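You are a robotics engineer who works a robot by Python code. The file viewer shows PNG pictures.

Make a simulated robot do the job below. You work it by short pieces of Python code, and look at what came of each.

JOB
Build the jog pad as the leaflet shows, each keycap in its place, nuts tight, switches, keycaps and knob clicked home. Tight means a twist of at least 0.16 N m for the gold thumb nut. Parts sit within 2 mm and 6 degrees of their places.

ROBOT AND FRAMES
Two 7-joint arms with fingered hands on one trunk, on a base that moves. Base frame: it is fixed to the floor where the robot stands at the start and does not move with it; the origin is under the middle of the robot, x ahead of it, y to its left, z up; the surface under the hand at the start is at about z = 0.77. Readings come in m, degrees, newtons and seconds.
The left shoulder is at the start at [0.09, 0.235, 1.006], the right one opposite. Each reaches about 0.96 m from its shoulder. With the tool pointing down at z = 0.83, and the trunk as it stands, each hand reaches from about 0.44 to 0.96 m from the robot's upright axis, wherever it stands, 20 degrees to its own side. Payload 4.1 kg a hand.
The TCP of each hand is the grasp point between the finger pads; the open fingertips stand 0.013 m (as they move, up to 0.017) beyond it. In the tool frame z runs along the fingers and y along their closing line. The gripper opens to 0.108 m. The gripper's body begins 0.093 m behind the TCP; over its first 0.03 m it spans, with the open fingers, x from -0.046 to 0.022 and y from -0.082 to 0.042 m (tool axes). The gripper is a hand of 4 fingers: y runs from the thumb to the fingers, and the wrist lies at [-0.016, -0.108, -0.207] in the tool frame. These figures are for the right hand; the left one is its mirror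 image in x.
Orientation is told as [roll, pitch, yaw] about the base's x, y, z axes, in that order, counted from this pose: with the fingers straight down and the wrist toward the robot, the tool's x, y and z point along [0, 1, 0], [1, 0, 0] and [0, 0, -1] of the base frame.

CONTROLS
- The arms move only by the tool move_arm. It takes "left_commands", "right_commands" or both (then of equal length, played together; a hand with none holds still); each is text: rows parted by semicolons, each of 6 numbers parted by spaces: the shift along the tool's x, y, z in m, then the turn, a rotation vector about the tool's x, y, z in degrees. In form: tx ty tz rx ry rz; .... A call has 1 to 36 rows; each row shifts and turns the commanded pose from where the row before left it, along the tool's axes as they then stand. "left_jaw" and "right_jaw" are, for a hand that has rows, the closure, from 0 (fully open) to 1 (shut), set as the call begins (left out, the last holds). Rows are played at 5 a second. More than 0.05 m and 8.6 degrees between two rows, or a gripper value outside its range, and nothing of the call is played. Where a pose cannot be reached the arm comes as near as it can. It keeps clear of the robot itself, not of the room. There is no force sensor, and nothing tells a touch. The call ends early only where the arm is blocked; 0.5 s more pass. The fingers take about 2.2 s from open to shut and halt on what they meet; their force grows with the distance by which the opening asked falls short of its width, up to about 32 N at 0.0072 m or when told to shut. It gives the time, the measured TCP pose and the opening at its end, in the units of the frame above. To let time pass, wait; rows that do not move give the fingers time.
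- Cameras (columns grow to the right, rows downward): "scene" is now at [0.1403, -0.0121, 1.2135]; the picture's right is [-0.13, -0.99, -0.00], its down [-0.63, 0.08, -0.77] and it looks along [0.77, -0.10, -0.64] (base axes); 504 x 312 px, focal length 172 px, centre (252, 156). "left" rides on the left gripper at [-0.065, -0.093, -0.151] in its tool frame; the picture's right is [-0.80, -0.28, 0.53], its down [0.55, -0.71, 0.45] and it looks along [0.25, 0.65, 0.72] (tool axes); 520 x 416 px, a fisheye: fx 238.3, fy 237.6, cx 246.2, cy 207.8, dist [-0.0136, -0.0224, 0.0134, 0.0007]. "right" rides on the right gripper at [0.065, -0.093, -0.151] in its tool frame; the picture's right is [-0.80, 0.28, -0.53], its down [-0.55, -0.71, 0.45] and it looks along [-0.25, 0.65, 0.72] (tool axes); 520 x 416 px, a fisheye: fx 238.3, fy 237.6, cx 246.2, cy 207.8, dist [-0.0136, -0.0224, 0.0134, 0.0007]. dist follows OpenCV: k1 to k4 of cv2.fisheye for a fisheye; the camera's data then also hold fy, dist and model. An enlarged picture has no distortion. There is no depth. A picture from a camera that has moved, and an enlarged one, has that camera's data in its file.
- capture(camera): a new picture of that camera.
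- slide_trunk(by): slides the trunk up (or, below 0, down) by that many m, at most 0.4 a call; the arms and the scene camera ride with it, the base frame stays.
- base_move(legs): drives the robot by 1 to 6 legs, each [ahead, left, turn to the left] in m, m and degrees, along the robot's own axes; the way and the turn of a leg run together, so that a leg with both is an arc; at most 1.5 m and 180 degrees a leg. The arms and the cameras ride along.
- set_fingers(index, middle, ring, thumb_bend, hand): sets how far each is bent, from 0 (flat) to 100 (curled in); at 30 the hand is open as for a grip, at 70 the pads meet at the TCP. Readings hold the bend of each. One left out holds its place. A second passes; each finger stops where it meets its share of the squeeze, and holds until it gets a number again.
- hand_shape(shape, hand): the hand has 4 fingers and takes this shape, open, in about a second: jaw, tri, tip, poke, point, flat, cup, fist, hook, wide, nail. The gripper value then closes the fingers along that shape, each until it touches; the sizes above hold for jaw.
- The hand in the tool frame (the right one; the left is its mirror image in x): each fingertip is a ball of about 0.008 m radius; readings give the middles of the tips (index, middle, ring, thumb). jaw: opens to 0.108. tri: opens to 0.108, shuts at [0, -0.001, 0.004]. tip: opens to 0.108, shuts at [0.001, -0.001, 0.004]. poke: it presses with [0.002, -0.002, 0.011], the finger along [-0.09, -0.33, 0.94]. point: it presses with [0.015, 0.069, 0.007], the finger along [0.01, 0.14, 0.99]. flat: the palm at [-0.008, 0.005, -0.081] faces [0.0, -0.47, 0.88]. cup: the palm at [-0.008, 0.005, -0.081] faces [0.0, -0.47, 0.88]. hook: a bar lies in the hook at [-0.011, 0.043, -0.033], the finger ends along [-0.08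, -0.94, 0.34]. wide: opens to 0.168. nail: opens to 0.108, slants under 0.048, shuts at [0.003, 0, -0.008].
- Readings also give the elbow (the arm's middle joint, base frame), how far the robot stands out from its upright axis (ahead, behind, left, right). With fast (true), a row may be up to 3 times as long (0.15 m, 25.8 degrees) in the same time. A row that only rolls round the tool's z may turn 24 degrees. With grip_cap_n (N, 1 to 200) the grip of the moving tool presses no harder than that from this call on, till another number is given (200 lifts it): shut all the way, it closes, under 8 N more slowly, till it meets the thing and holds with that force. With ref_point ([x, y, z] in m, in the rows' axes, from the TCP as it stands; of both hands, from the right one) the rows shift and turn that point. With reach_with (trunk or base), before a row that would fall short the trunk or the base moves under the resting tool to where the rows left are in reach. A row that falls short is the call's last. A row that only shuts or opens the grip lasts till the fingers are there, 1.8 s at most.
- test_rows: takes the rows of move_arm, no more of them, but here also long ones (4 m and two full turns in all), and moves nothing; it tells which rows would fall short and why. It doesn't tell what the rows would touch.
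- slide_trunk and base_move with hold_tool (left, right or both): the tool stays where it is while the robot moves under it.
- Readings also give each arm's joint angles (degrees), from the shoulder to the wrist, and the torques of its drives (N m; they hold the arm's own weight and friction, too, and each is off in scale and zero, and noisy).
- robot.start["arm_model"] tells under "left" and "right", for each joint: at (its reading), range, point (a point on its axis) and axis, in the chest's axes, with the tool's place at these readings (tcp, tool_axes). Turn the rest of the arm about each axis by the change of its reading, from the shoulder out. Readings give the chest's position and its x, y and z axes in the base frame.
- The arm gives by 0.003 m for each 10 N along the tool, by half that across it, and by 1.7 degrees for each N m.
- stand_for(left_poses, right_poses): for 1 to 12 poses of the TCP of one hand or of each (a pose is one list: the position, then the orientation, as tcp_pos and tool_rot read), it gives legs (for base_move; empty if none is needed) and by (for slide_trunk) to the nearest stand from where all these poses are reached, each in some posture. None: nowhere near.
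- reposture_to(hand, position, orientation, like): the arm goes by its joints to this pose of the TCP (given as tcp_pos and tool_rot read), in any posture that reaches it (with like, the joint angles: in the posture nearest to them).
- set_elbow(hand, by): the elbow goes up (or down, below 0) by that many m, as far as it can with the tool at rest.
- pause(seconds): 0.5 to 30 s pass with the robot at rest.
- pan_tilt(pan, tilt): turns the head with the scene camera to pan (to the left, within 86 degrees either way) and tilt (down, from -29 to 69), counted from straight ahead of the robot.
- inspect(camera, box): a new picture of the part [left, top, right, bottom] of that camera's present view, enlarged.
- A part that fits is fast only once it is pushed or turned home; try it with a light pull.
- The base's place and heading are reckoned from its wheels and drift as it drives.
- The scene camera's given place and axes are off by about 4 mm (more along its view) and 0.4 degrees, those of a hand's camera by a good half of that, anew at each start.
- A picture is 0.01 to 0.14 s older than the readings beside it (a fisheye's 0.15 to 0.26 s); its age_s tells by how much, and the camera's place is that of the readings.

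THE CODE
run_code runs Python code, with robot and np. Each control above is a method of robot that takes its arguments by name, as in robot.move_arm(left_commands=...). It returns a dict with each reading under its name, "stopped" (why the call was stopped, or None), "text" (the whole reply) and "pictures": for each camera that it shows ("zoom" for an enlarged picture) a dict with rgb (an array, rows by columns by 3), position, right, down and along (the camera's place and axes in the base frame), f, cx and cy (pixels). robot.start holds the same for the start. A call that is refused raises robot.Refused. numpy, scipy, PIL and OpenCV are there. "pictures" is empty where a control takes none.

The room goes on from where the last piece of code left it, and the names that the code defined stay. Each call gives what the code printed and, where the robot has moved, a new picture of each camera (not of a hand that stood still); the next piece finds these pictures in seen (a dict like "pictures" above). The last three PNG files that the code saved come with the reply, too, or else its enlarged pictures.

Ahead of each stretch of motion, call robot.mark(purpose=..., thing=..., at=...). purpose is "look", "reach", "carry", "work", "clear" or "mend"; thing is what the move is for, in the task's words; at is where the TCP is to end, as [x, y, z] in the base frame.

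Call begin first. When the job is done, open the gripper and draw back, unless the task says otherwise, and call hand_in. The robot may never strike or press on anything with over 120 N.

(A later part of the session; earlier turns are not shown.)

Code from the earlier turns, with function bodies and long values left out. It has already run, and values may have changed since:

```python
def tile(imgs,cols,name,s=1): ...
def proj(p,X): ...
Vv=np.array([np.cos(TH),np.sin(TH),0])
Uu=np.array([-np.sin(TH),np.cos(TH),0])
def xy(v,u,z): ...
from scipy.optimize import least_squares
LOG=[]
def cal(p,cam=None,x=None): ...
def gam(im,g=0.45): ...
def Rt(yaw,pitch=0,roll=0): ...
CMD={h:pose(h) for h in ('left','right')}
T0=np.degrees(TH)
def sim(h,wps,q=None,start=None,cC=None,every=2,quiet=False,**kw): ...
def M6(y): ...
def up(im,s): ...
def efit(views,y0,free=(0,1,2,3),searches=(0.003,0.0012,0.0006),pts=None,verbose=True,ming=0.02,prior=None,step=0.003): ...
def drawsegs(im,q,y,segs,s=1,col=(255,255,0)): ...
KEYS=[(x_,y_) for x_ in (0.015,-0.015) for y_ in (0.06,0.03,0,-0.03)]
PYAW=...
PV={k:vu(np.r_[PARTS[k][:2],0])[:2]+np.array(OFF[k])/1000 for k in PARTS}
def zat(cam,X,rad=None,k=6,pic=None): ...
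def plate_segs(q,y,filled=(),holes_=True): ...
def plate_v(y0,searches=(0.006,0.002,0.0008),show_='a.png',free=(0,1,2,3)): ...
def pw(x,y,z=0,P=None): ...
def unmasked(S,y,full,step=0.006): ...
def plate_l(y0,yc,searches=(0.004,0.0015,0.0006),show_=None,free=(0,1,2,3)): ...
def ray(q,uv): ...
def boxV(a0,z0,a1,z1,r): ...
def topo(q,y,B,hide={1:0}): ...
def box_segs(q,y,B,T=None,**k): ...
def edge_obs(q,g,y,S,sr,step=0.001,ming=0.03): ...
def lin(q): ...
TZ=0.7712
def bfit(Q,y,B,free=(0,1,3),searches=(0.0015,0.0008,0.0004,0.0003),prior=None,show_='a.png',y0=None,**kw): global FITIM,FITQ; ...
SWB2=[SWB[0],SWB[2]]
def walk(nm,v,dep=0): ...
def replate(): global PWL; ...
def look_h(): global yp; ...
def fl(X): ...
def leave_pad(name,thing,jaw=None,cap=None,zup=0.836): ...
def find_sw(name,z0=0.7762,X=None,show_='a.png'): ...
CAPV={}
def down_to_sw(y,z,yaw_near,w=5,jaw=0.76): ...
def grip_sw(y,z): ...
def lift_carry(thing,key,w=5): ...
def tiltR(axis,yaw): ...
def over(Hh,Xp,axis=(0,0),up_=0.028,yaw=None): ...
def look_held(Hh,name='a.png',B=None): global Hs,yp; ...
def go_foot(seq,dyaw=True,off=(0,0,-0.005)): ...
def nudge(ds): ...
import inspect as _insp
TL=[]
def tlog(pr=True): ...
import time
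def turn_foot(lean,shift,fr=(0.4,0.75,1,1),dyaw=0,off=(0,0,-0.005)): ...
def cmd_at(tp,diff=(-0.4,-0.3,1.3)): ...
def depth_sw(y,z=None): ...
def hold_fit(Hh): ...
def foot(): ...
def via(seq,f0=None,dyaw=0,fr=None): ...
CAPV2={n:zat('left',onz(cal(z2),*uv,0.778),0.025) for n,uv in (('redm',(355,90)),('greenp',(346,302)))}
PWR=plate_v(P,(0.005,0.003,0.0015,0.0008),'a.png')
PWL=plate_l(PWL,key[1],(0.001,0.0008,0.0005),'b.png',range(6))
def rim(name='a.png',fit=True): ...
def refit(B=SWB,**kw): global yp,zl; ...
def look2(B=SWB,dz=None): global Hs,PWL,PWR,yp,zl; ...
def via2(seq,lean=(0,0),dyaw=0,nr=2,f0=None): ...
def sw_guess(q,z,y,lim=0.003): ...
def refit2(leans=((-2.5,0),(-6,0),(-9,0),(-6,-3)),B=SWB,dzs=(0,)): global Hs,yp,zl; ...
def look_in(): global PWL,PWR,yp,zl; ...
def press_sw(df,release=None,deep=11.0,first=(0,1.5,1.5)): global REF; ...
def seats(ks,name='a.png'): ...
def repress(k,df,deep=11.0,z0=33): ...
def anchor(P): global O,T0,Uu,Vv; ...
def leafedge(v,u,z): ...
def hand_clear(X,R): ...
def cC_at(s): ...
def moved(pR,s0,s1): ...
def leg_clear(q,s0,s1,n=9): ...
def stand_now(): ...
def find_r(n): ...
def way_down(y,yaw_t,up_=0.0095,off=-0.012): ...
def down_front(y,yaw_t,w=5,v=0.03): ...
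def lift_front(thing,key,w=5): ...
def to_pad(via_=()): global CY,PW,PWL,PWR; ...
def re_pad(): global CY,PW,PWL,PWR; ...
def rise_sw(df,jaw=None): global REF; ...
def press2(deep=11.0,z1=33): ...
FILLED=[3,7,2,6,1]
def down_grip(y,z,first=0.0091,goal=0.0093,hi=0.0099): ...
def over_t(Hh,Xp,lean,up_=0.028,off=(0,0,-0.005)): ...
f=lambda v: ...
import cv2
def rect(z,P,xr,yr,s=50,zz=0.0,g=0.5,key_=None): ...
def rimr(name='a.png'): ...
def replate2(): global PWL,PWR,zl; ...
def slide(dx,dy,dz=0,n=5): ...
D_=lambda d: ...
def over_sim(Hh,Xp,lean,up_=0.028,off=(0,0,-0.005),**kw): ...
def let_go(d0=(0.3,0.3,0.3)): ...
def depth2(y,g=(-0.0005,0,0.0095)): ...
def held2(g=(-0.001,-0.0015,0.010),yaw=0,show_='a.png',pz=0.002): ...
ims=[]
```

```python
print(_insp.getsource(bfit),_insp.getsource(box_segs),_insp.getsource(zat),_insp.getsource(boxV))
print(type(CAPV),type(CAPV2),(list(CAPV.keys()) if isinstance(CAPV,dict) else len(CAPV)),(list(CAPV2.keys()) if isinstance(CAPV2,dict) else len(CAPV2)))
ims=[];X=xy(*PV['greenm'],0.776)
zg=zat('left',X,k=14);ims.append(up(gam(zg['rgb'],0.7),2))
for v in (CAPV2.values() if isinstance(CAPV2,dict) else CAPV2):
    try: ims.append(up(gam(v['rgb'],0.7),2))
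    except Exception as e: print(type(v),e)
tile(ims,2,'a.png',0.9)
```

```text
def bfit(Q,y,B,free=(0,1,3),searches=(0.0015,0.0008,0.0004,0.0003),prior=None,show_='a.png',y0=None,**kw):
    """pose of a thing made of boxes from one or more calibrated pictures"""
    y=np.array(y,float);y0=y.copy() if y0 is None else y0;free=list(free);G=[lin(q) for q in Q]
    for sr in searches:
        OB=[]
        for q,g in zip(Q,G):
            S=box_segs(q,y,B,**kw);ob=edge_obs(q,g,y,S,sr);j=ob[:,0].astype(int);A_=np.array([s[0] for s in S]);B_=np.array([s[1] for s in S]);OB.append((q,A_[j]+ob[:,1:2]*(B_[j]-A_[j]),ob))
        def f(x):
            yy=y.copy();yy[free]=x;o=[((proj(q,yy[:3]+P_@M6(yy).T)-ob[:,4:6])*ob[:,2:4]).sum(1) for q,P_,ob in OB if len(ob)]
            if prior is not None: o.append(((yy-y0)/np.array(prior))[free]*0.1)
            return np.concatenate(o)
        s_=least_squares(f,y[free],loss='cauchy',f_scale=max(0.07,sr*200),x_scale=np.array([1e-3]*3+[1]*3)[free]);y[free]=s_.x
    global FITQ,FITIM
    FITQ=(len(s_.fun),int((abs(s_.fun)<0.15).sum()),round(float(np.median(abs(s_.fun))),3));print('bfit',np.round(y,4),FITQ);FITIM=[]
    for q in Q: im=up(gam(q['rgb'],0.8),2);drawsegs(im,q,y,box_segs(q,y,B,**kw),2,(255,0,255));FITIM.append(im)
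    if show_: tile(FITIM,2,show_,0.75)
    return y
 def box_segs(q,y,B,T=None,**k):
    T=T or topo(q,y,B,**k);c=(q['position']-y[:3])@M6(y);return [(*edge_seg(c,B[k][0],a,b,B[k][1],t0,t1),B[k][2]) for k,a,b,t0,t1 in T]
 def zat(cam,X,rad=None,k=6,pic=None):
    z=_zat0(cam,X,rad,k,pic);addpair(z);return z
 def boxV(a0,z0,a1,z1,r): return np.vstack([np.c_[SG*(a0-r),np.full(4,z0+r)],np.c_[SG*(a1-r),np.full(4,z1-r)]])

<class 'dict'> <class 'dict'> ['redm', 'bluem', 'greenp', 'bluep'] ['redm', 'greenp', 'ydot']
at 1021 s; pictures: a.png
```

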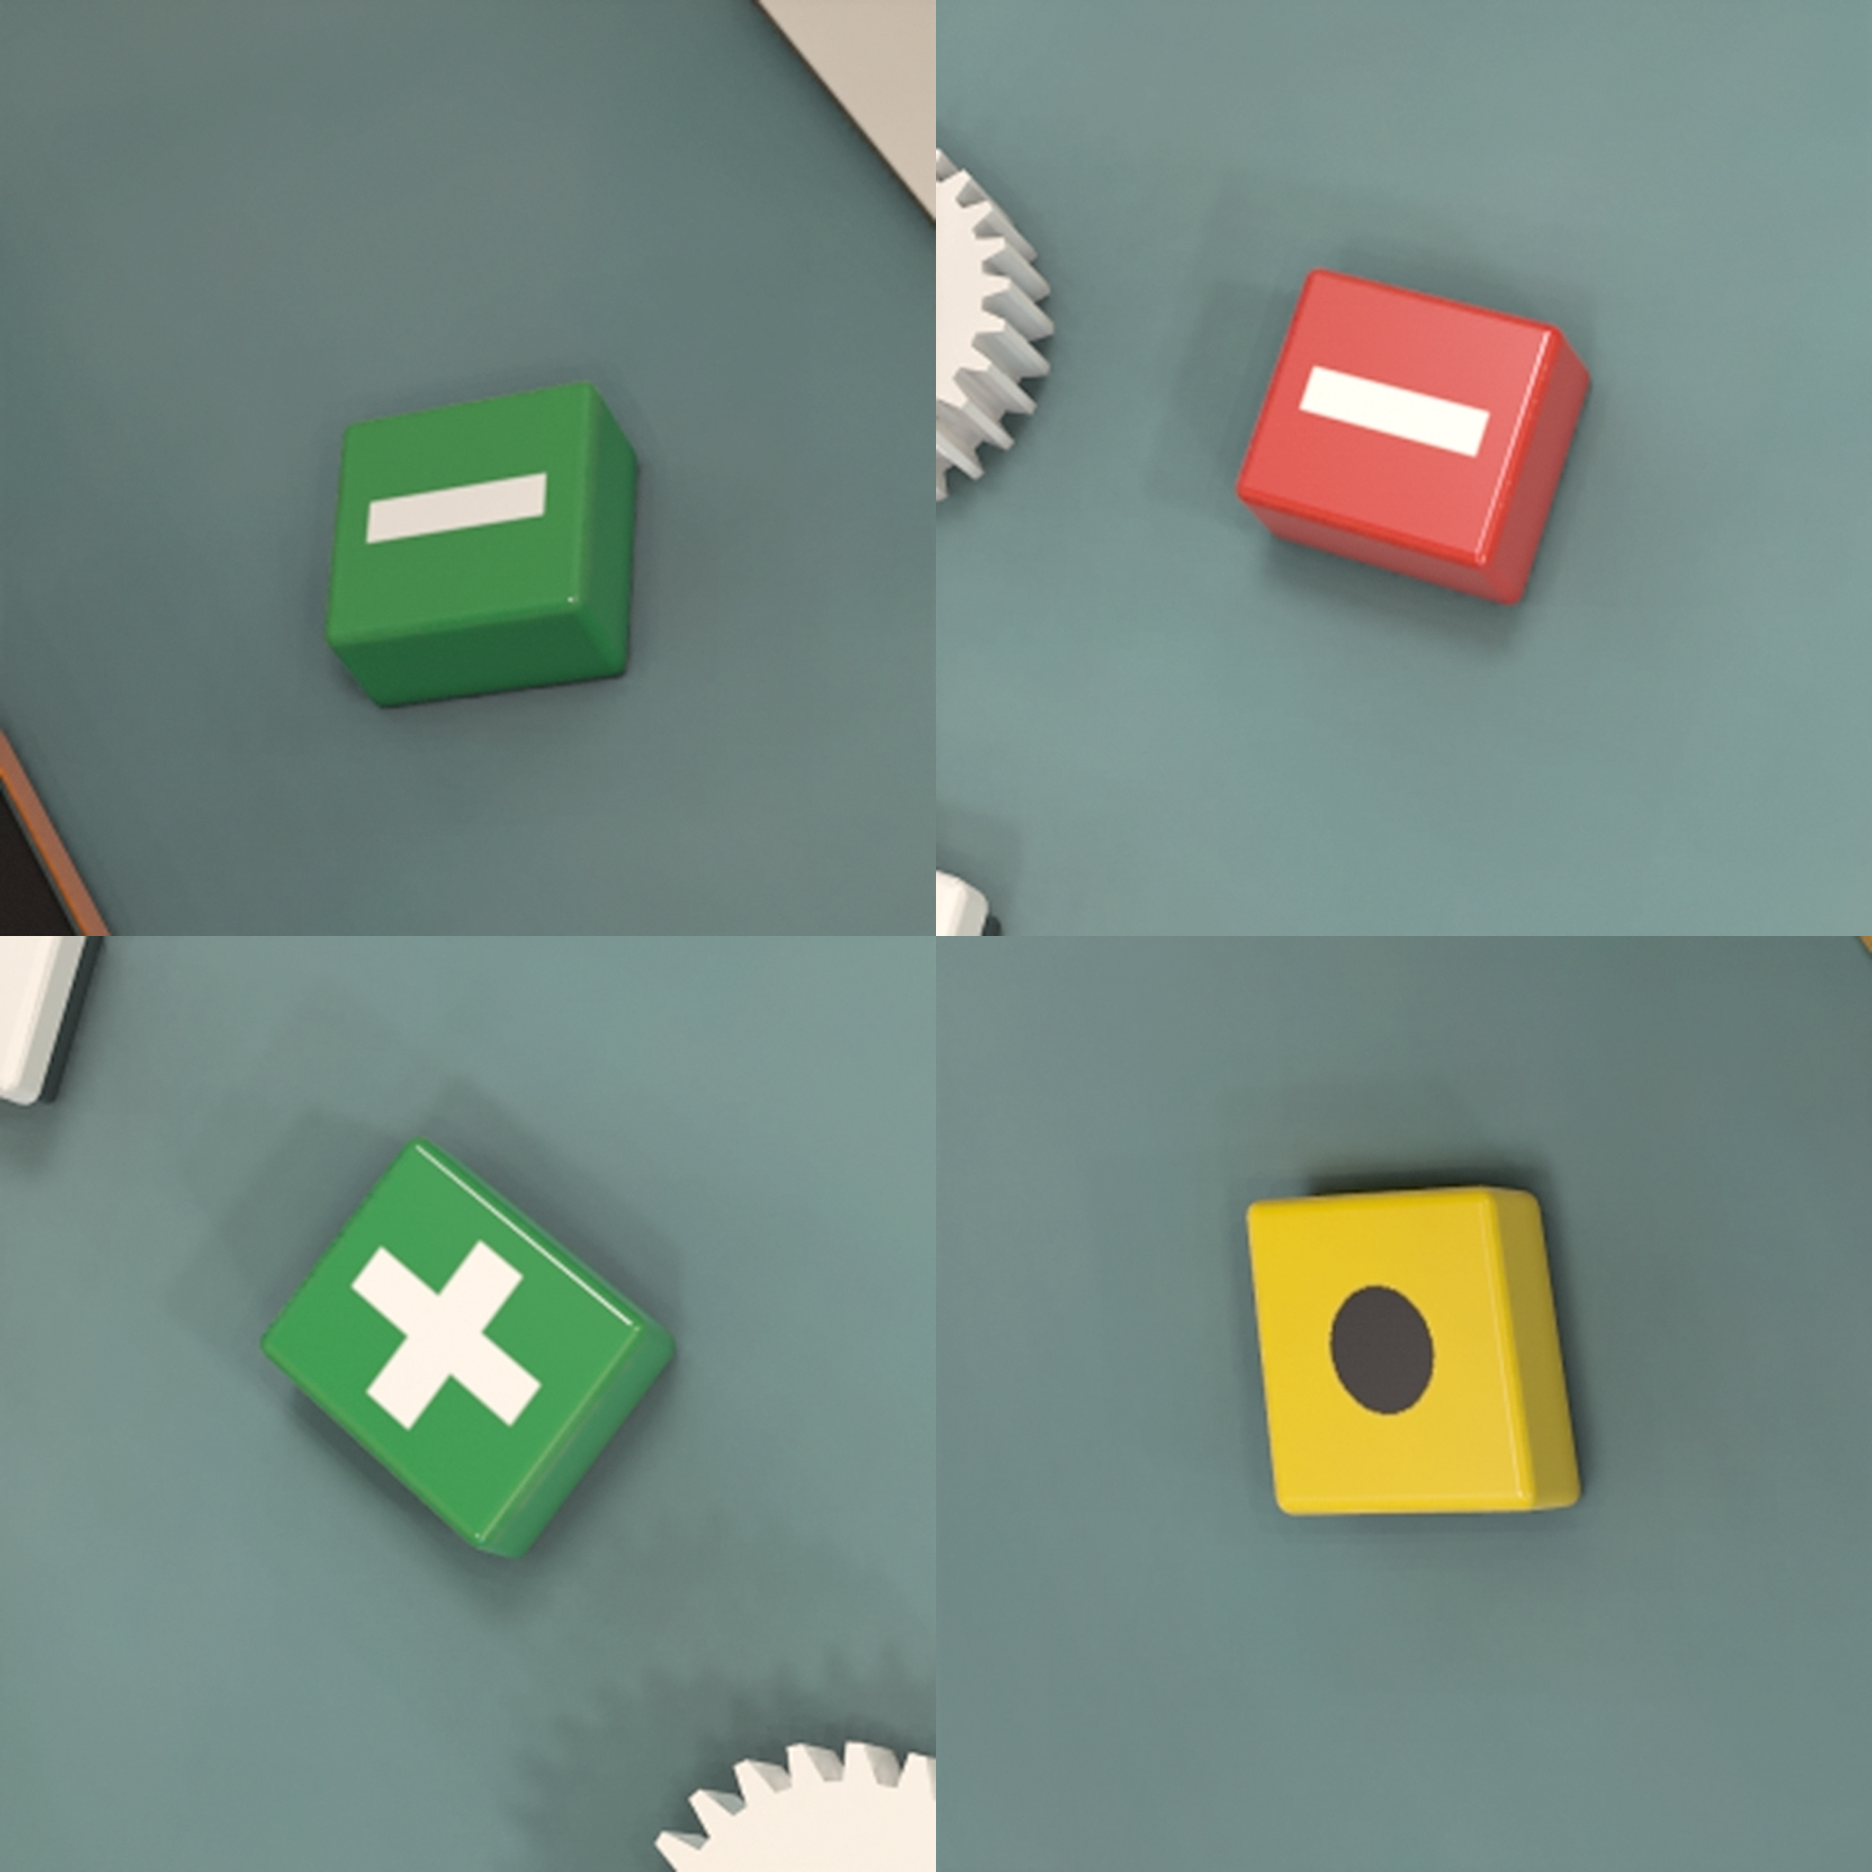

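```python
COL={'y':np.array([.5,.5,-1]),'r':np.array([1,-.5,-.5]),'g':np.array([-.5,1,-.5]),'b':np.array([-.5,-.5,1])}
def capmask(z,c,frac=0.45):
    g=cv2.GaussianBlur(z['rgb'].astype(np.float32),(0,0),1.2);s=(g@COL[c])/(g.sum(2)/3+25);H,W=s.shape
    th={'y':0.35,'r':0.3,'g':0.28,'b':0.3}[c];m=(s>th).astype(np.uint8);n,lab,stt,cen=cv2.connectedComponentsWithStats(m)
    if n<2: return None
    sc=[stt[i,4]/(1+(np.hypot(cen[i,0]-W/2,cen[i,1]-H/2)/(0.25*W))**2) for i in range(1,n)];i=1+int(np.argmax(sc));return (lab==i).astype(np.uint8)
def cap_init(z,c,z0=None,yaws=range(0,90,6),par=None,q=None):
    """cap standing on the plane z0: pose from its colour blob"""
    q=cal(z) if q is None else q;z0=TZ if z0 is None else z0;par=CP if par is None else par;m=capmask(z,c);cn=cv2.convexHull(max(cv2.findContours(m,cv2.RETR_EXTERNAL,cv2.CHAIN_APPROX_NONE)[0],key=len))
    mh=np.zeros_like(m);cv2.fillConvexPoly(mh,cn,1);M_=cv2.moments(mh);u=np.array([M_['m10'],M_['m01']])/M_['m00']+0.5;o,d=ray(q,*u);X=o+d*(z0+par[2]/2-o[2])/d[2];V=boxV(par[0],0,par[1],par[2],0.0002);best=None
    for yw in yaws:
        y=np.r_[X[:2],z0,yw,0,0];uv=proj(q,y[:3]+V@M6(y).T)-0.5;t=np.zeros_like(m);cv2.fillConvexPoly(t,cv2.convexHull(np.round(uv).astype(np.int32)),1);iou=(t&mh).sum()/(t|mh).sum()
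        if best is None or iou>best[0]: best=(iou,y)
    return best[1],best[0]
CP=np.array([0.009,0.0087,0.010,0.0007])
VW=[(zg,'g')]+[(CAPV2[k],k[0]) for k in CAPV2]+[(CAPV[k],k[0]) for k in CAPV]
Y=[];Q=[];res=[]
for z_,c in VW:
    y,iou=cap_init(z_,c);q=cal(z_);print(c,round(iou,3),np.round(y,4),np.round(np.linalg.norm(q['position']-y[:3]),3),np.round((q['position']-y[:3])/(q['position']-y[:3])[2],2))
    Y.append(y);Q.append(q)
def pfit2(Q,Y,par,boxes,pfree,yfree=(0,1,3),searches=(0.001,0.0006,0.0004,0.0003),show_='a.png'):
    Y=np.array(Y,float);par=np.array(par,float);pfree=list(pfree);yfree=list(yfree);G=[lin(q) for q in Q];I=range(len(Q))
    for sr in searches:
        T=[topo(Q[i],Y[i],boxes(par,i),hide={}) for i in I];OB=[edge_obs(Q[i],G[i],Y[i],box_segs(Q[i],Y[i],boxes(par,i),T[i]),sr,ming=0.015) for i in I]
        def un(x): p=par.copy();p[pfree]=x[:len(pfree)];YY=Y.copy();YY[:,yfree]=x[len(pfree):].reshape(len(Y),-1);return p,YY
        def f(x):
            p,YY=un(x);o=[]
            for i in I:
                q,y,ob=Q[i],YY[i],OB[i];S=box_segs(q,y,boxes(p,i),T[i]);A_=np.array([s[0] for s in S]);B_=np.array([s[1] for s in S]);j=ob[:,0].astype(int);P_=A_[j]+ob[:,1:2]*(B_[j]-A_[j])
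                o.append(((proj(q,y[:3]+P_@M6(y).T)-ob[:,4:6])*ob[:,2:4]).sum(1))
            return np.concatenate(o)
        s_=least_squares(f,np.r_[par[pfree],Y[:,yfree].ravel()],loss='cauchy',f_scale=max(0.08,sr*200),x_scale=np.r_[[1e-3]*len(pfree),np.tile(np.array([1e-3]*3+[1]*3)[yfree],len(Y))]);par,Y=un(s_.x)
    print('par mm',np.round(par*1000,2),'n',len(s_.fun),'med',np.round(np.median(abs(s_.fun)),3));print(np.round(Y,4));ims=[]
    for i in I: im=up(gam(Q[i]['rgb'],0.8),2);drawsegs(im,Q[i],Y[i],box_segs(Q[i],Y[i],boxes(par,i),hide={}),2,(255,0,255));ims.append(im)
    if show_: tile(ims,3,show_,0.62)
    return par,Y
capB=lambda p,c:[(boxV(p[0],0,p[1],p[2],p[3]),p[3],-COL[c])]
CP,Y=pfit2(Q,Y,CP,lambda p,i:capB(p,VW[i][1]),(0,1,2),searches=(0.0015,0.001,0.0006,0.0004))
```

```text
g 0.957 [ 0.8795 -0.6     0.7712 66.      0.      0.    ] 0.25 [-0.12  0.76  1.  ]
r 0.952 [ 0.5594  0.2913  0.7712 12.      0.      0.    ] 0.272 [-0.38  0.15  1.  ]
g 0.933 [ 0.5304  0.3448  0.7712 84.      0.      0.    ] 0.261 [-0.26 -0.06  1.  ]
y 0.937 [ 0.5655 -0.355   0.7712 72.      0.      0.    ] 0.27 [-0.36  0.14  1.  ]
Traceback (most recent call last):
  File "code466", line 19, in <module>
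    y,iou=cap_init(z_,c);q=cal(z_);print(c,round(iou,3),np.round(y,4),np.round(np.linalg.norm(q['position']-y[:3]),3),np.round((q['position']-y[:3])/(q['position']-y[:3])[2],2))
          ~~~~~~~~^^^^^^
  File "code466", line 9, in cap_init
    q=cal(z) if q is None else q;z0=TZ if z0 is None else z0;par=CP if par is None else par;m=capmask(z,c);cn=cv2.convexHull(max(cv2.findContours(m,cv2.RETR_EXTERNAL,cv2.CHAIN_APPROX_NONE)[0],key=len))
      ~~~^^^
  File "code21", line 6, in cal
    cam=cam or p['cam'];x=CAL[cam] if x is None else x
               ~^^^^^^^
TypeError: list indices must be integers or slices, not str
at 1021 s; pictures: none, as the robot has not moved
```

```python
VW=[(zg,'g')]+[(CAPV2[k],k[0]) for k in CAPV2]+[(v,k[0]) for k in CAPV for v in CAPV[k] if isinstance(v,dict)]
Y=[];Q=[];V2=[]
for z_,c in VW:
    try: y,iou=cap_init(z_,c)
    except Exception as e: print('skip',e);continue
    q=cal(z_);d=np.linalg.norm(q['position']-y[:3]);print(c,z_['cam'],round(iou,3),np.round(y,4),np.round(d,3),np.round((q['position']-y[:3])/(q['position']-y[:3])[2],2))
    if iou>0.88 and d<0.36: Y.append(y);Q.append(q);V2.append((z_,c))
VW=V2
def pfit2(Q,Y,par,boxes,pfree,yfree=(0,1,3),searches=(0.001,0.0006,0.0004,0.0003),show_='a.png'):
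    Y=np.array(Y,float);par=np.array(par,float);pfree=list(pfree);yfree=list(yfree);G=[lin(q) for q in Q];I=range(len(Q))
    for sr in searches:
        T=[topo(Q[i],Y[i],boxes(par,i),hide={}) for i in I];OB=[edge_obs(Q[i],G[i],Y[i],box_segs(Q[i],Y[i],boxes(par,i),T[i]),sr,ming=0.015) for i in I]
        def un(x): p=par.copy();p[pfree]=x[:len(pfree)];YY=Y.copy();YY[:,yfree]=x[len(pfree):].reshape(len(Y),-1);return p,YY
        def f(x):
            p,YY=un(x);o=[]
            for i in I:
                q,y,ob=Q[i],YY[i],OB[i];S=box_segs(q,y,boxes(p,i),T[i]);A_=np.array([s[0] for s in S]);B_=np.array([s[1] for s in S]);j=ob[:,0].astype(int);P_=A_[j]+ob[:,1:2]*(B_[j]-A_[j])
                o.append(((proj(q,y[:3]+P_@M6(y).T)-ob[:,4:6])*ob[:,2:4]).sum(1))
            return np.concatenate(o)
        s_=least_squares(f,np.r_[par[pfree],Y[:,yfree].ravel()],loss='cauchy',f_scale=max(0.08,sr*200),x_scale=np.r_[[1e-3]*len(pfree),np.tile(np.array([1e-3]*3+[1]*3)[yfree],len(Y))]);par,Y=un(s_.x)
    print('par mm',np.round(par*1000,2),'n',len(s_.fun),'med',np.round(np.median(abs(s_.fun)),3));print(np.round(Y,4));ims=[]
    for i in I: im=up(gam(Q[i]['rgb'],0.8),2);drawsegs(im,Q[i],Y[i],box_segs(Q[i],Y[i],boxes(par,i),hide={}),2,(255,0,255));ims.append(im)
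    if show_: tile(ims,3,show_,0.62)
    return par,Y
capB=lambda p,c:[(boxV(p[0],0,p[1],p[2],p[3]),p[3],-COL[c])]
CP,Y=pfit2(Q,Y,CP,lambda p,i:capB(p,VW[i][1]),(0,1,2),searches=(0.0015,0.001,0.0006,0.0004))
```

```text
g left 0.957 [ 0.8795 -0.6     0.7712 66.      0.      0.    ] 0.25 [-0.12  0.76  1.  ]
r left 0.952 [ 0.5594  0.2913  0.7712 12.      0.      0.    ] 0.272 [-0.38  0.15  1.  ]
g left 0.933 [ 0.5304  0.3448  0.7712 84.      0.      0.    ] 0.261 [-0.26 -0.06  1.  ]
y left 0.937 [ 0.5655 -0.355   0.7712 72.      0.      0.    ] 0.27 [-0.36  0.14  1.  ]
r left 0.939 [ 0.5652  0.2919  0.7712 12.      0.      0.    ] 0.255 [-0.07 -0.13  1.  ]
r scene 0.976 [ 0.5663  0.2911  0.7712 12.      0.      0.    ] 0.813 [-0.37 -0.73  1.  ]
b left 0.947 [ 0.6184  0.3616  0.7712 78.      0.      0.    ] 0.281 [-0.28 -0.41  1.  ]
b scene 0.958 [ 0.6196  0.3612  0.7712 78.      0.      0.    ] 0.871 [-0.46 -0.85  1.  ]
g left 0.929 [ 0.5367  0.3455  0.7712 84.      0.      0.    ] 0.267 [ 0.04 -0.34  1.  ]
g scene 0.951 [ 0.5383  0.3447  0.7712 84.      0.      0.    ] 0.837 [-0.33 -0.82  1.  ]
b left 0.953 [ 0.6956  0.1097  0.7712 54.      0.      0.    ] 0.329 [-0.59  0.59  1.  ]
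b scene 0.949 [ 0.6966  0.1092  0.7712 54.      0.      0.    ] 0.777 [-0.58 -0.44  1.  ]
par mm [8.92 8.9  9.66 0.7 ] n 512 med 0.026
[[ 0.8796 -0.6002  0.7712 68.3254  0.      0.    ]
 [ 0.5596  0.2914  0.7712 13.7226  0.      0.    ]
 [ 0.5307  0.3447  0.7712 85.5955  0.      0.    ]
 [ 0.5656 -0.3552  0.7712 70.3592  0.      0.    ]
 [ 0.5655  0.2915  0.7712 12.9475  0.      0.    ]
 [ 0.6186  0.3614  0.7712 76.2086  0.      0.    ]
 [ 0.5373  0.3451  0.7712 84.821   0.      0.    ]
 [ 0.6959  0.1096  0.7712 51.7469  0.      0.    ]]
at 1021 s; pictures: a.png
```

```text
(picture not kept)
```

```python
CP,Y=pfit2(Q,Y,CP,lambda p,i:capB([p[0],p[0],p[2],p[3]],VW[i][1]),(0,2,3),searches=(0.0005,0.0004,0.0003),show_=None);CP[1]=CP[0]
ims=[]
for (z_,c),y in zip(VW,Y):
    ims.append(rect(z_,y,(-11,11),(-11,11),24,zz=CP[2],g=0.8,key_=(0,0)))
tile(ims,4,'a.png',0.92)
```

```text
par mm [8.93 8.9  9.89 0.93] n 512 med 0.022
[[ 0.8796 -0.6001  0.7712 68.1985  0.      0.    ]
 [ 0.5596  0.2914  0.7712 13.8099  0.      0.    ]
 [ 0.5306  0.3447  0.7712 85.5365  0.      0.    ]
 [ 0.5656 -0.3552  0.7712 70.3674  0.      0.    ]
 [ 0.5655  0.2915  0.7712 12.956   0.      0.    ]
 [ 0.6186  0.3613  0.7712 76.3211  0.      0.    ]
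 [ 0.5374  0.345   0.7712 84.748   0.      0.    ]
 [ 0.6959  0.1097  0.7712 51.9382  0.      0.    ]]
at 1021 s; pictures: a.png
```

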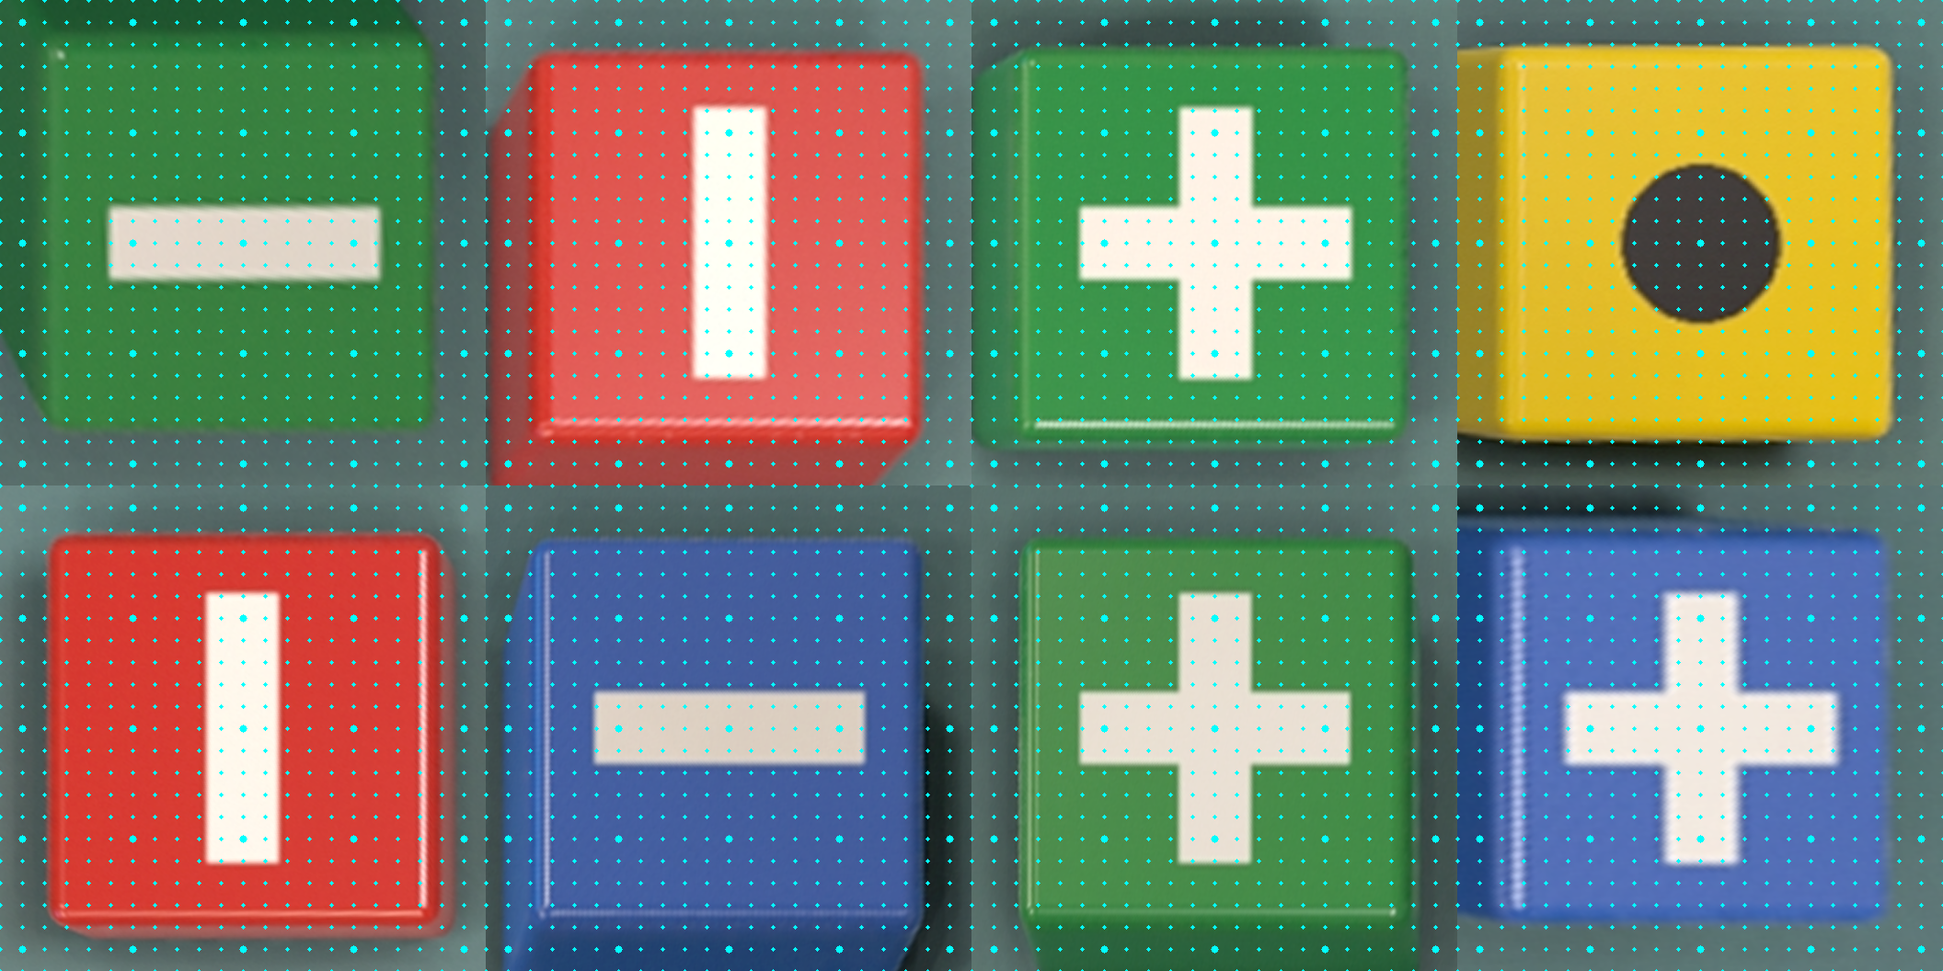

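```python
import collections
print(len(LOG),collections.Counter((s.get('left_shape'),s.get('right_shape')) for s in LOG))
last=None
for s in LOG:
    for h in('left','right'):
        if s.get(h+'_shape')=='nail':
            t=(h,s[h+'_width'],tuple(s[h+'_bend']))
            if t!=last: print(s['clock'],h,s[h+'_width'],s[h+'_bend'],s[h+'_fingertips'][0],s[h+'_fingertips'][3],s[h+'_tcp_pos'][2],s[h+'_tool_rot'])
            last=t
```

```text
521 Counter({('tip', 'jaw'): 198, ('tri', 'fingers'): 181, ('jaw', 'fingers'): 56, ('jaw', 'jaw'): 28, ('nail', 'jaw'): 26, ('poke', 'jaw'): 10, ('tri', 'jaw'): 7, ('jaw', 'tip'): 6, ('point', 'fingers'): 6, ('nail', 'fingers'): 3})
157.8 left 0.1007 [31.0, 91.0, 93.0, 31.0] [-0.0013, 0.0609, 0.003] [0.0067, -0.0614, 0.0024] 1.0405 [0.1, 0.2, -29.1]
166.3 left 0.101 [31.0, 93.0, 95.0, 31.0] [-0.0013, 0.0609, 0.003] [0.0067, -0.0614, 0.0024] 1.0404 [0.1, 0.2, -29.2]
168.8 left 0.0326 [70.0, 93.0, 95.0, 31.0] [-0.0022, 0.0211, -0.0083] [-0.0002, -0.0244, -0.0102] 1.0198 [0.2, 0.0, -52.0]
637.7 left 0.1015 [31.0, 93.0, 95.0, 31.0] [0.0, 0.0604, 0.003] [0.0065, -0.0596, 0.0025] 0.8232 [-0.1, -0.3, -79.8]
639.9 left 0.0266 [71.0, 93.0, 95.0, 30.0] [-0.0022, 0.0176, -0.008] [0.0002, -0.023, -0.0094] 0.8232 [-0.1, -0.3, -79.8]
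641.6 left 0.0264 [70.0, 93.0, 95.0, 30.0] [-0.0016, 0.0214, -0.0083] [0.0001, -0.0207, -0.009] 0.7891 [-0.1, -0.2, -79.8]
642.5 left 0.0269 [70.0, 93.0, 95.0, 30.0] [-0.0019, 0.0205, -0.0076] [0.0001, -0.0207, -0.009] 0.7869 [-0.1, -0.3, -79.8]
644.0 left 0.0139 [72.0, 96.0, 98.0, 30.0] [-0.0015, 0.0139, -0.0087] [-0.0014, -0.0141, -0.009] 0.7864 [-0.1, -0.3, -79.8]
645.0 left 0.0134 [72.0, 98.0, 100.0, 30.0] [-0.0015, 0.0139, -0.0087] [-0.0014, -0.0141, -0.009] 0.7898 [-0.1, -0.2, -79.8]
647.3 left 0.0135 [72.0, 98.0, 100.0, 30.0] [-0.0015, 0.0139, -0.0087] [-0.0014, -0.0141, -0.009] 0.7924 [-0.1, -0.2, -79.8]
648.8 left 0.0134 [72.0, 98.0, 100.0, 30.0] [-0.0039, 0.0134, -0.0085] [-0.0014, -0.0141, -0.009] 0.7878 [-0.1, -0.3, -79.8]
649.9 left 0.0187 [71.0, 97.0, 99.0, 30.0] [-0.0029, 0.0164, -0.0082] [-0.0013, -0.0174, -0.0088] 0.7878 [-0.1, -0.3, -79.8]
651.0 left 0.0208 [71.0, 93.0, 95.0, 30.0] [-0.0021, 0.0183, -0.0073] [-0.001, -0.018, -0.009] 0.7958 [-0.1, -0.3, -79.8]
653.0 left 0.0 [74.0, 95.0, 97.0, 29.0] [-0.0033, 0.0066, -0.0065] [-0.0025, -0.0074, -0.0085] 0.7957 [-0.1, -0.3, -79.8]
654.1 left 0.0 [74.0, 97.0, 98.0, 27.0] [-0.004, 0.0065, -0.007] [-0.0026, -0.0065, -0.0078] 0.7946 [0.0, -0.4, -79.8]
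657.9 left 0.0221 [70.0, 94.0, 95.0, 30.0] [-0.0018, 0.0186, -0.0069] [-0.0001, -0.0194, -0.0097] 0.7963 [-0.2, -0.3, -79.8]
659.0 left 0.0225 [70.0, 93.0, 95.0, 30.0] [-0.0018, 0.0186, -0.0069] [-0.0001, -0.0194, -0.0097] 0.7879 [-0.3, -0.3, -79.9]
660.1 left 0.0122 [72.0, 95.0, 96.0, 30.0] [-0.0019, 0.0137, -0.0083] [-0.0011, -0.0146, -0.009] 0.7876 [-0.2, -0.3, -79.8]
660.7 left 0.0104 [72.0, 97.0, 99.0, 30.0] [-0.0035, 0.0127, -0.0082] [-0.0011, -0.0146, -0.009] 0.7882 [-0.2, -0.3, -79.8]
661.4 left 0.0103 [72.0, 97.0, 99.0, 30.0] [-0.0035, 0.0127, -0.0082] [-0.0011, -0.0146, -0.009] 0.7885 [-0.2, -0.2, -79.8]
661.8 left 0.0101 [72.0, 97.0, 99.0, 30.0] [-0.0032, 0.0115, -0.0066] [-0.0011, -0.0146, -0.009] 0.7907 [-0.2, -0.3, -79.8]
662.3 left 0.0096 [72.0, 97.0, 99.0, 30.0] [-0.0032, 0.0115, -0.0066] [-0.0011, -0.0146, -0.009] 0.7897 [-0.2, -0.2, -79.8]
662.8 left 0.0095 [72.0, 97.0, 99.0, 30.0] [-0.0032, 0.0115, -0.0066] [-0.0011, -0.0146, -0.009] 0.7898 [-0.2, -0.3, -79.8]
664.6 left 0.0223 [70.0, 94.0, 96.0, 29.0] [-0.0024, 0.0194, -0.0071] [-0.0009, -0.0191, -0.0089] 0.7888 [-0.2, -0.3, -79.8]
665.9 left 0.0223 [70.0, 93.0, 95.0, 29.0] [-0.0019, 0.0185, -0.0072] [-0.0009, -0.0191, -0.0089] 0.8282 [-0.1, -0.3, -79.8]
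at 1021 s; pictures: none, as the robot has not moved
```

```python
import os,glob
fs=sorted(glob.glob('*.png'),key=os.path.getmtime);print(os.getcwd(),len(fs),fs[:5],fs[-5:])
for d in ('/tmp','/tmp/outputs','/tmp/inputs','..'):
    try: print(d,os.listdir(d)[:12],len(os.listdir(d)))
    except Exception as e: print(d,e)
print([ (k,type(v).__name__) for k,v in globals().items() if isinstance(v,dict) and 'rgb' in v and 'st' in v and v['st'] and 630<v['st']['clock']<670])
print(LOG[-1]['text'][-400:] if 'text' in LOG[-1] else LOG[-1].keys())
```

```text
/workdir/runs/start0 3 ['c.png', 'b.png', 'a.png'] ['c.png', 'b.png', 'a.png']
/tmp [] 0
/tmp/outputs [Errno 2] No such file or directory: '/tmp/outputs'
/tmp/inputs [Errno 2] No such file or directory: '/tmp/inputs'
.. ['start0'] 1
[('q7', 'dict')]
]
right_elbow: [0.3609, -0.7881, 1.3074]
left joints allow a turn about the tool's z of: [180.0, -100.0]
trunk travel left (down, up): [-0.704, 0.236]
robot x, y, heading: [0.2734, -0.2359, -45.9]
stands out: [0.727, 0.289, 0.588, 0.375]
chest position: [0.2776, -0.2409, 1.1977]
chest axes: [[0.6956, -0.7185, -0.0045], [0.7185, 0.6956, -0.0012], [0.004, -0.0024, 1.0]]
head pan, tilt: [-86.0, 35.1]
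at 1021 s; pictures: none, as the robot has not moved
```

```python
CAPZ=CP[2];CAPPED={};SEATZ=0.0075;SWZ=0.0005
SYM={'redp':'+','greenp':'+','bluep':'+','redm':'-','greenm':'-','bluem':'-','ydot':'.','yring':'o'};RING=[0.0056,0.0036]
def poly_segs(P,z,pol,trim=0.0005):
    S=[]
    for a,b in zip(P,np.roll(P,-1,0)):
        d=(b-a)/np.linalg.norm(b-a);t=min(trim,np.linalg.norm(b-a)*0.15);S.append((np.r_[a+d*t,z],np.r_[b-d*t,z],pol))
    return S
def sym_segs(name):
    s=SYM[name];L,W=0.00615,0.00167;c=name[0];z=CAPZ
    if s in '+-':
        P=np.array([(W,L),(W,-L),(-W,-L),(-W,L)]) if s=='-' else np.array([(W,L),(W,W),(L,W),(L,-W),(W,-W),(W,-L),(-W,-L),(-W,-W),(-L,-W),(-L,W),(-W,W),(-W,L)])
        return poly_segs(P,z,-{'r':np.array([0,1,1.]),'g':np.array([1,0,1.]),'b':np.array([1,1,0.])}[c])
    a=-np.arange(16)*np.pi/8;U_=np.c_[np.cos(a),np.sin(a)]*1.013;v=np.array([1,1,0.])
    return poly_segs(U_*0.0036,z,v) if s=='.' else poly_segs(U_*RING[0],z,v)+poly_segs(U_*RING[1],z,-v)
def cap_segs(q,y,name,sym=True): return box_segs(q,y,capB(CP,name[0]),hide={})+(sym_segs(name) if sym else [])
def sfit(Q,y,segf,free=(0,1,3),searches=(0.0015,0.0008,0.0004,0.0003),prior=None,show_=None,y0=None,ming=0.015,pr=False):
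    global FITQ,FITIM,FITC
    y=np.array(y,float);y0=y.copy() if y0 is None else y0;free=list(free);G=[lin(q) for q in Q]
    for sr in searches:
        OB=[]
        for q,g in zip(Q,G):
            S=segf(q,y)
            if not S: continue
            ob=edge_obs(q,g,y,S,sr,ming=ming);j=ob[:,0].astype(int);A_=np.array([s[0] for s in S]);B_=np.array([s[1] for s in S]);OB.append((q,A_[j]+ob[:,1:2]*(B_[j]-A_[j]),ob))
        def f(x):
            yy=y.copy();yy[free]=x;o=[((proj(q,yy[:3]+P_@M6(yy).T)-ob[:,4:6])*ob[:,2:4]).sum(1) for q,P_,ob in OB if len(ob)]
            if prior is not None: o.append(((yy-y0)/np.array(prior))[free]*0.1)
            return np.concatenate(o)
        s_=least_squares(f,y[free],loss='cauchy',f_scale=max(0.07,sr*200),x_scale=np.array([1e-3]*3+[1]*3)[free]);y[free]=s_.x
    FITQ=(len(s_.fun),int((abs(s_.fun)<0.15).sum()),round(float(np.median(abs(s_.fun))),3))
    if pr: print('sfit',np.round(y,4),FITQ)
    if show_:
        FITIM=[]
        for q in Q: im=up(gam(q['rgb'],0.75),2);drawsegs(im,q,y,segf(q,y),2,(255,0,255));FITIM.append(im)
        if show_!='keep': tile(FITIM,min(3,len(Q)) if len(Q)>1 else 1,show_,0.9 if len(Q)<3 else 0.62)
    return y
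def place_segs(S,yl): M=M6(yl);return [(yl[:3]+M@np.array(s[0],float),yl[:3]+M@np.array(s[1],float),s[2]) for s in S]
def qin(q,y):
    M=M6(y);o=dict(q);o['position']=M.T@(q['position']-y[:3])
    for k in('right','down','along'): o[k]=M.T@q[k]
    return o
def pad_segs(q,y,skip=()):
    S=[(np.array(s[0],float),np.array(s[1],float),s[2]) for s in plate_segs(q,y,range(8))];qp=qin(q,y)
    for k,(kx,ky) in enumerate(KEYS):
        if k in skip: continue
        if k in CAPPED: yl=np.array([kx,ky,SEATZ,0,0,0]);S+=place_segs(cap_segs(qp,yl,CAPPED[k]),yl)
        else: yl=np.array([kx,ky,SWZ,0,0,0]);S+=place_segs(box_segs(qp,yl,SWB2,hide={}),yl)
    return S
def pad_l(y0,yc,searches=(0.002,0.001,0.0005),free=range(6),skip=(),show_=None,prior=None):
    pic=robot.capture(camera='left')['pictures']['left'];full=cal(pic,'left');c0=np.clip(yc,-0.06,0.08);cs=[c for c in (c0,c0-0.075,c0+0.075) if abs(c)<0.125]
    Q=[cal(zat('left',pw(-0.004,c,0,y0),0.045,pic=pic)) for c in cs]
    def sf(q,y): return [(np.array(s[0]),np.array(s[1]),s[2]) for s in unmasked(pad_segs(full,y,skip),y,full,0.003)]
    y=sfit(Q,y0,sf,free=(0,1,3),searches=searches[:1],ming=0.02);return sfit(Q,y,sf,free=free,searches=searches[1:],show_=show_,ming=0.02,prior=prior)
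def pad_r(y0,searches=(0.003,0.0012,0.0006),free=(0,1,2,3),skip=(),show_=None):
    Q=[cal(zat('right',y0[:3]+M6(y0)@[0,s_,0],0.07)) for s_ in (0.058,-0.058)];sf=lambda q,y:pad_segs(q,y,skip)
    y=sfit(Q,y0,sf,free=(0,1,3),searches=searches[:1],ming=0.02);return sfit(Q,y,sf,free=free,searches=searches[1:],show_=show_,ming=0.02)
t0=time.time();P=PWL.copy();P[4:]=0;PWL=pad_l(P,0.03,(0.004,0.0015,0.0008,0.0005),show_='a.png');print(np.round(PWL,4),FITQ,time.time()-t0)
PWR=pad_r(PWR,show_='b.png');print(np.round(PWR,4),FITQ)
```

```text
[ 0.9494 -0.5604  0.7869  9.3565 -0.2076 -0.1782] (552, 531, 0.06) 9.641486167907715
[ 0.9496 -0.562   0.7862  9.3838  0.      0.    ] (1169, 864, 0.083)
at 1021 s; pictures: a.png, b.png
```

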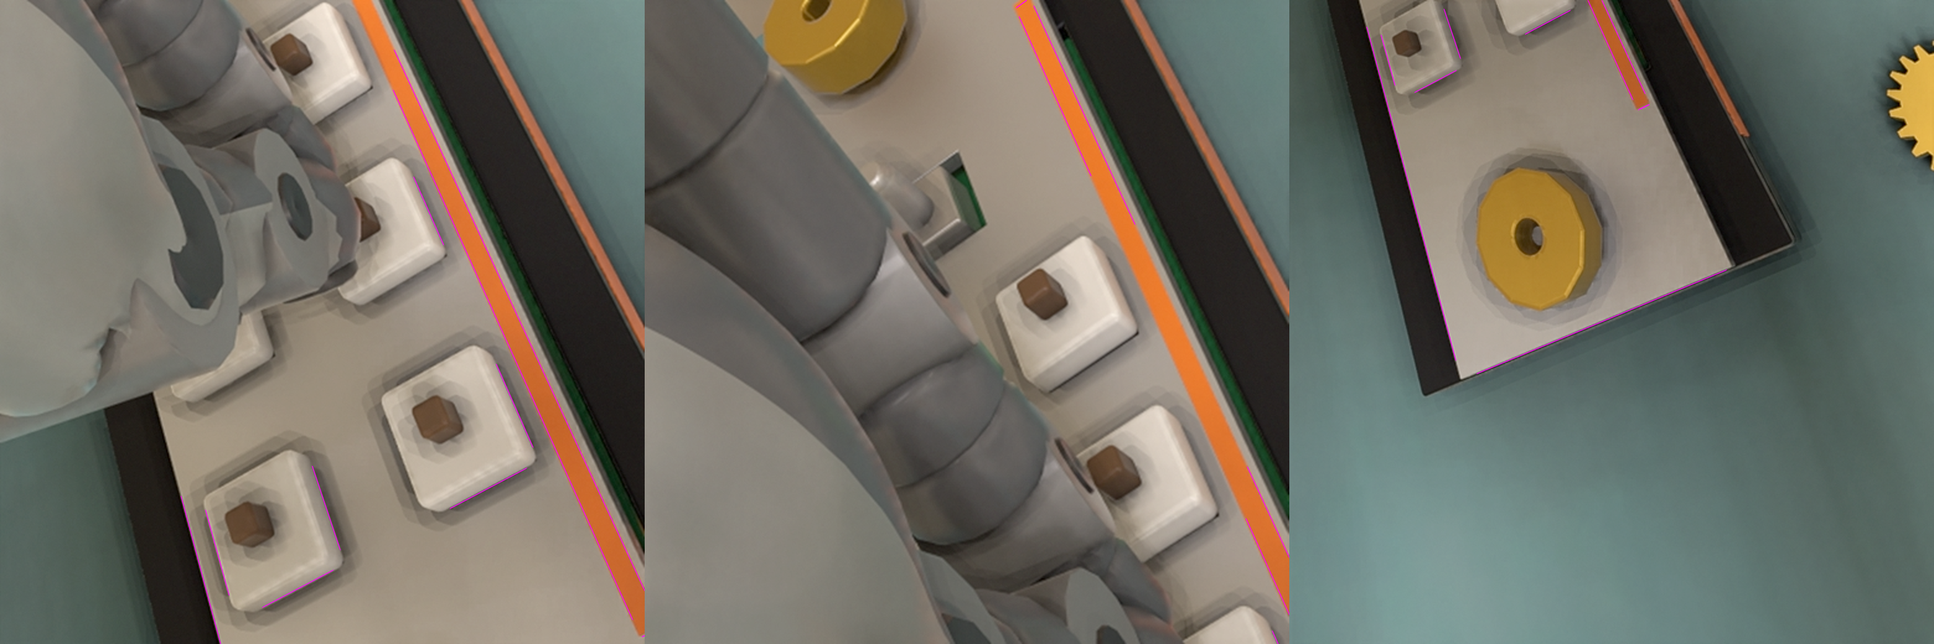

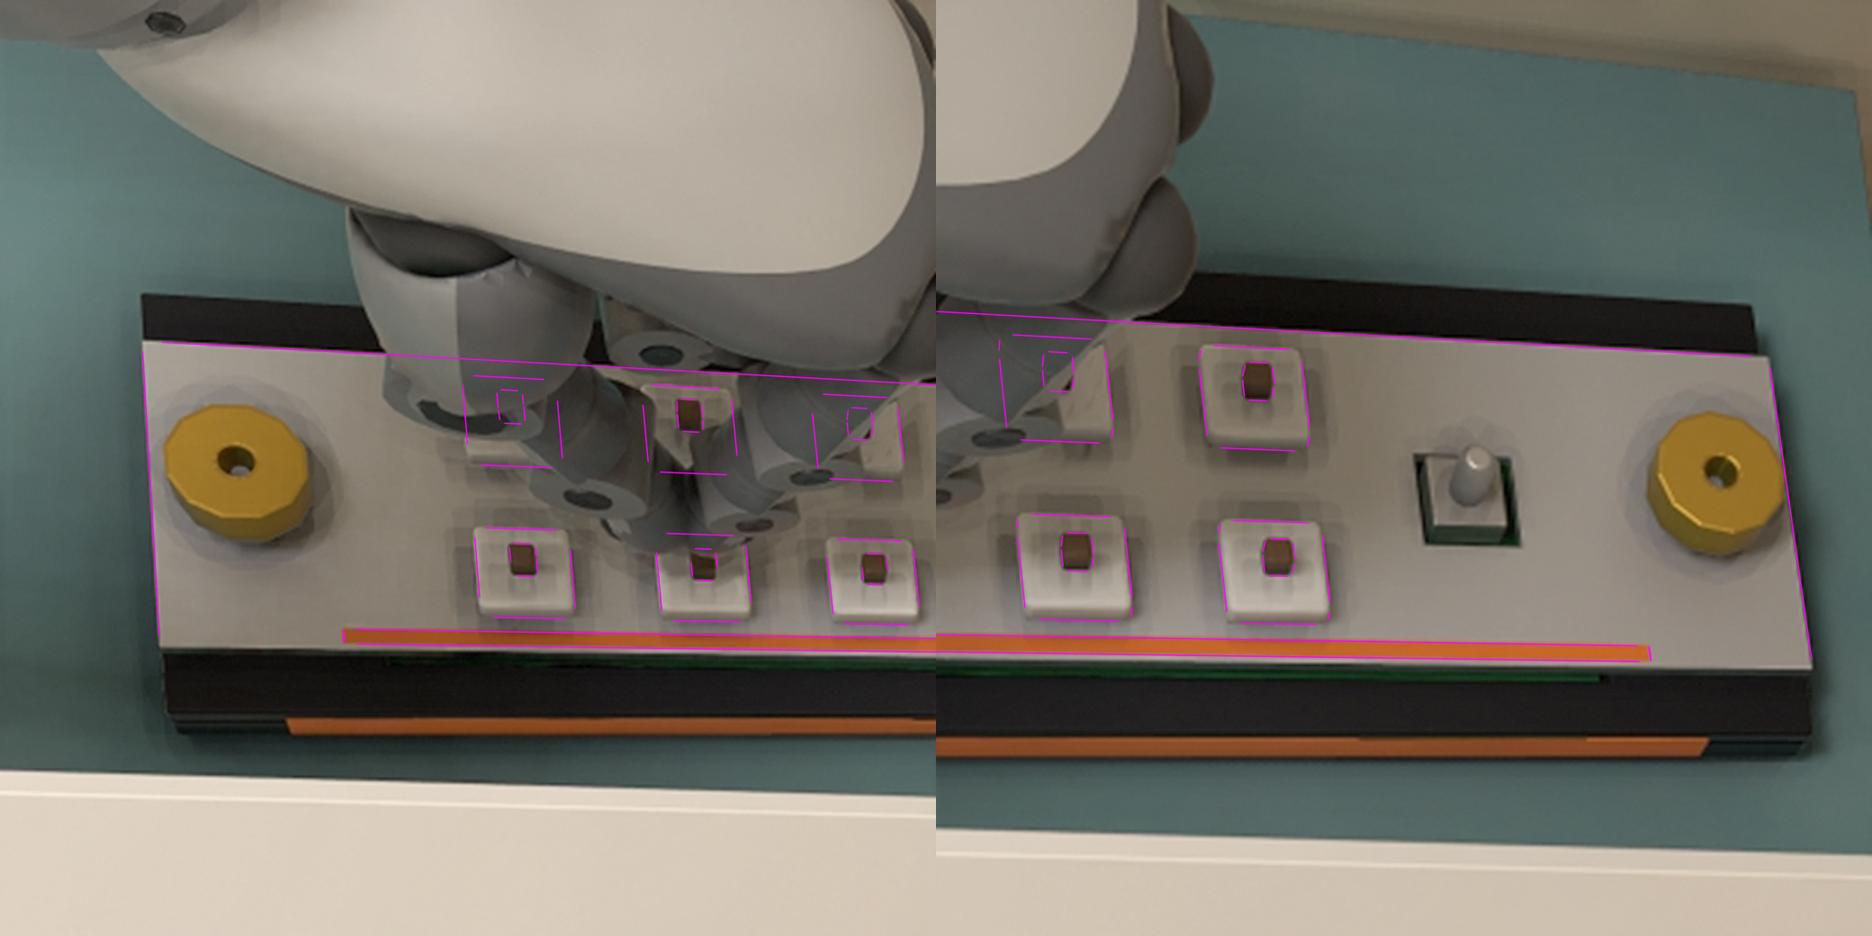

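```python
def cap_wp(X,yaw,up_):
    R=Rt(yaw);return (np.r_[X[:2],X[2]+up_],R)
X=xy(*PV['yring'],TZ);R=Rt(T0+PYAW['yring']-90);p,R0=CMD['left']
wp=[(np.r_[p[:2],0.838],R0),(np.r_[X[:2],0.835]-Uu*0.03+Vv*0.02,R),(np.r_[X[:2],0.806],R)]
o=sim('left',wp,v=0.04,w=6,blend=0.025,every=1)
o2=sim('left',[(np.r_[X[:2],0.776],R)],q=o[0],start=o[1],v=0.04,w=6)
```

```text
0 [ 0.384 -0.57   0.833] [ 33  51 -37 105  54 -61  11] ((0.044, 'leaf'), (0.071, 'back'), (0.06, 'leaf')) 
1 [ 0.376 -0.542  0.838] [ 29  54 -35 111  52 -61  16] ((0.033, 'leaf'), (0.082, 'back'), (0.048, 'leaf')) 
2 [ 0.367 -0.506  0.837] [ 24  57 -33 117  49 -62  21] ((0.02, 'leaf'), (0.091, 'leaf'), (0.036, 'leaf')) 
3 [ 0.357 -0.471  0.836] [ 18  60 -31 122  46 -62  25] ((0.008, 'leaf'), (0.075, 'leaf'), (0.024, 'leaf')) 
4 [ 0.347 -0.435  0.836] [ 11  63 -28 128  42 -61  29] ((-0.002, 'leaf'), (0.06, 'leaf'), (0.012, 'leaf')) 
5 [ 0.338 -0.399  0.835] [  4  65 -25 132  39 -60  33] ((-0.013, 'leaf'), (0.045, 'leaf'), (0.001, 'leaf')) 
6 [ 0.326 -0.366  0.828] [ -3  66 -22 136  35 -59  35] ((-0.003, 'leaf'), (0.027, 'leaf'), (-0.009, 'leaf')) 
7 [ 0.315 -0.348  0.813] [ -8  66 -22 136  32 -57  35] ((0.012, 'leaf'), (0.02, 'leaf'), (-0.011, 'leaf')) 
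8 [ 0.31  -0.341  0.806] [-10  65 -22 137  31 -56  35] ((0.019, 'leaf'), (0.024, 'leaf'), (-0.008, 'leaf')) 
rows 9 worst (-0.013, 'leaf', 0, 5) end [-10  65 -22 137  31 -56  35] 
0 [ 0.31  -0.341  0.776] [-10  62 -24 133  28 -54  33] ((0.022, 'leaf'), (0.034, 'leaf'), (0.004, 'leaf')) 
rows 1 worst (0.004, 'leaf', 2, 0) end [-10  62 -24 133  28 -54  33]
at 1021 s; pictures: none, as the robot has not moved
```

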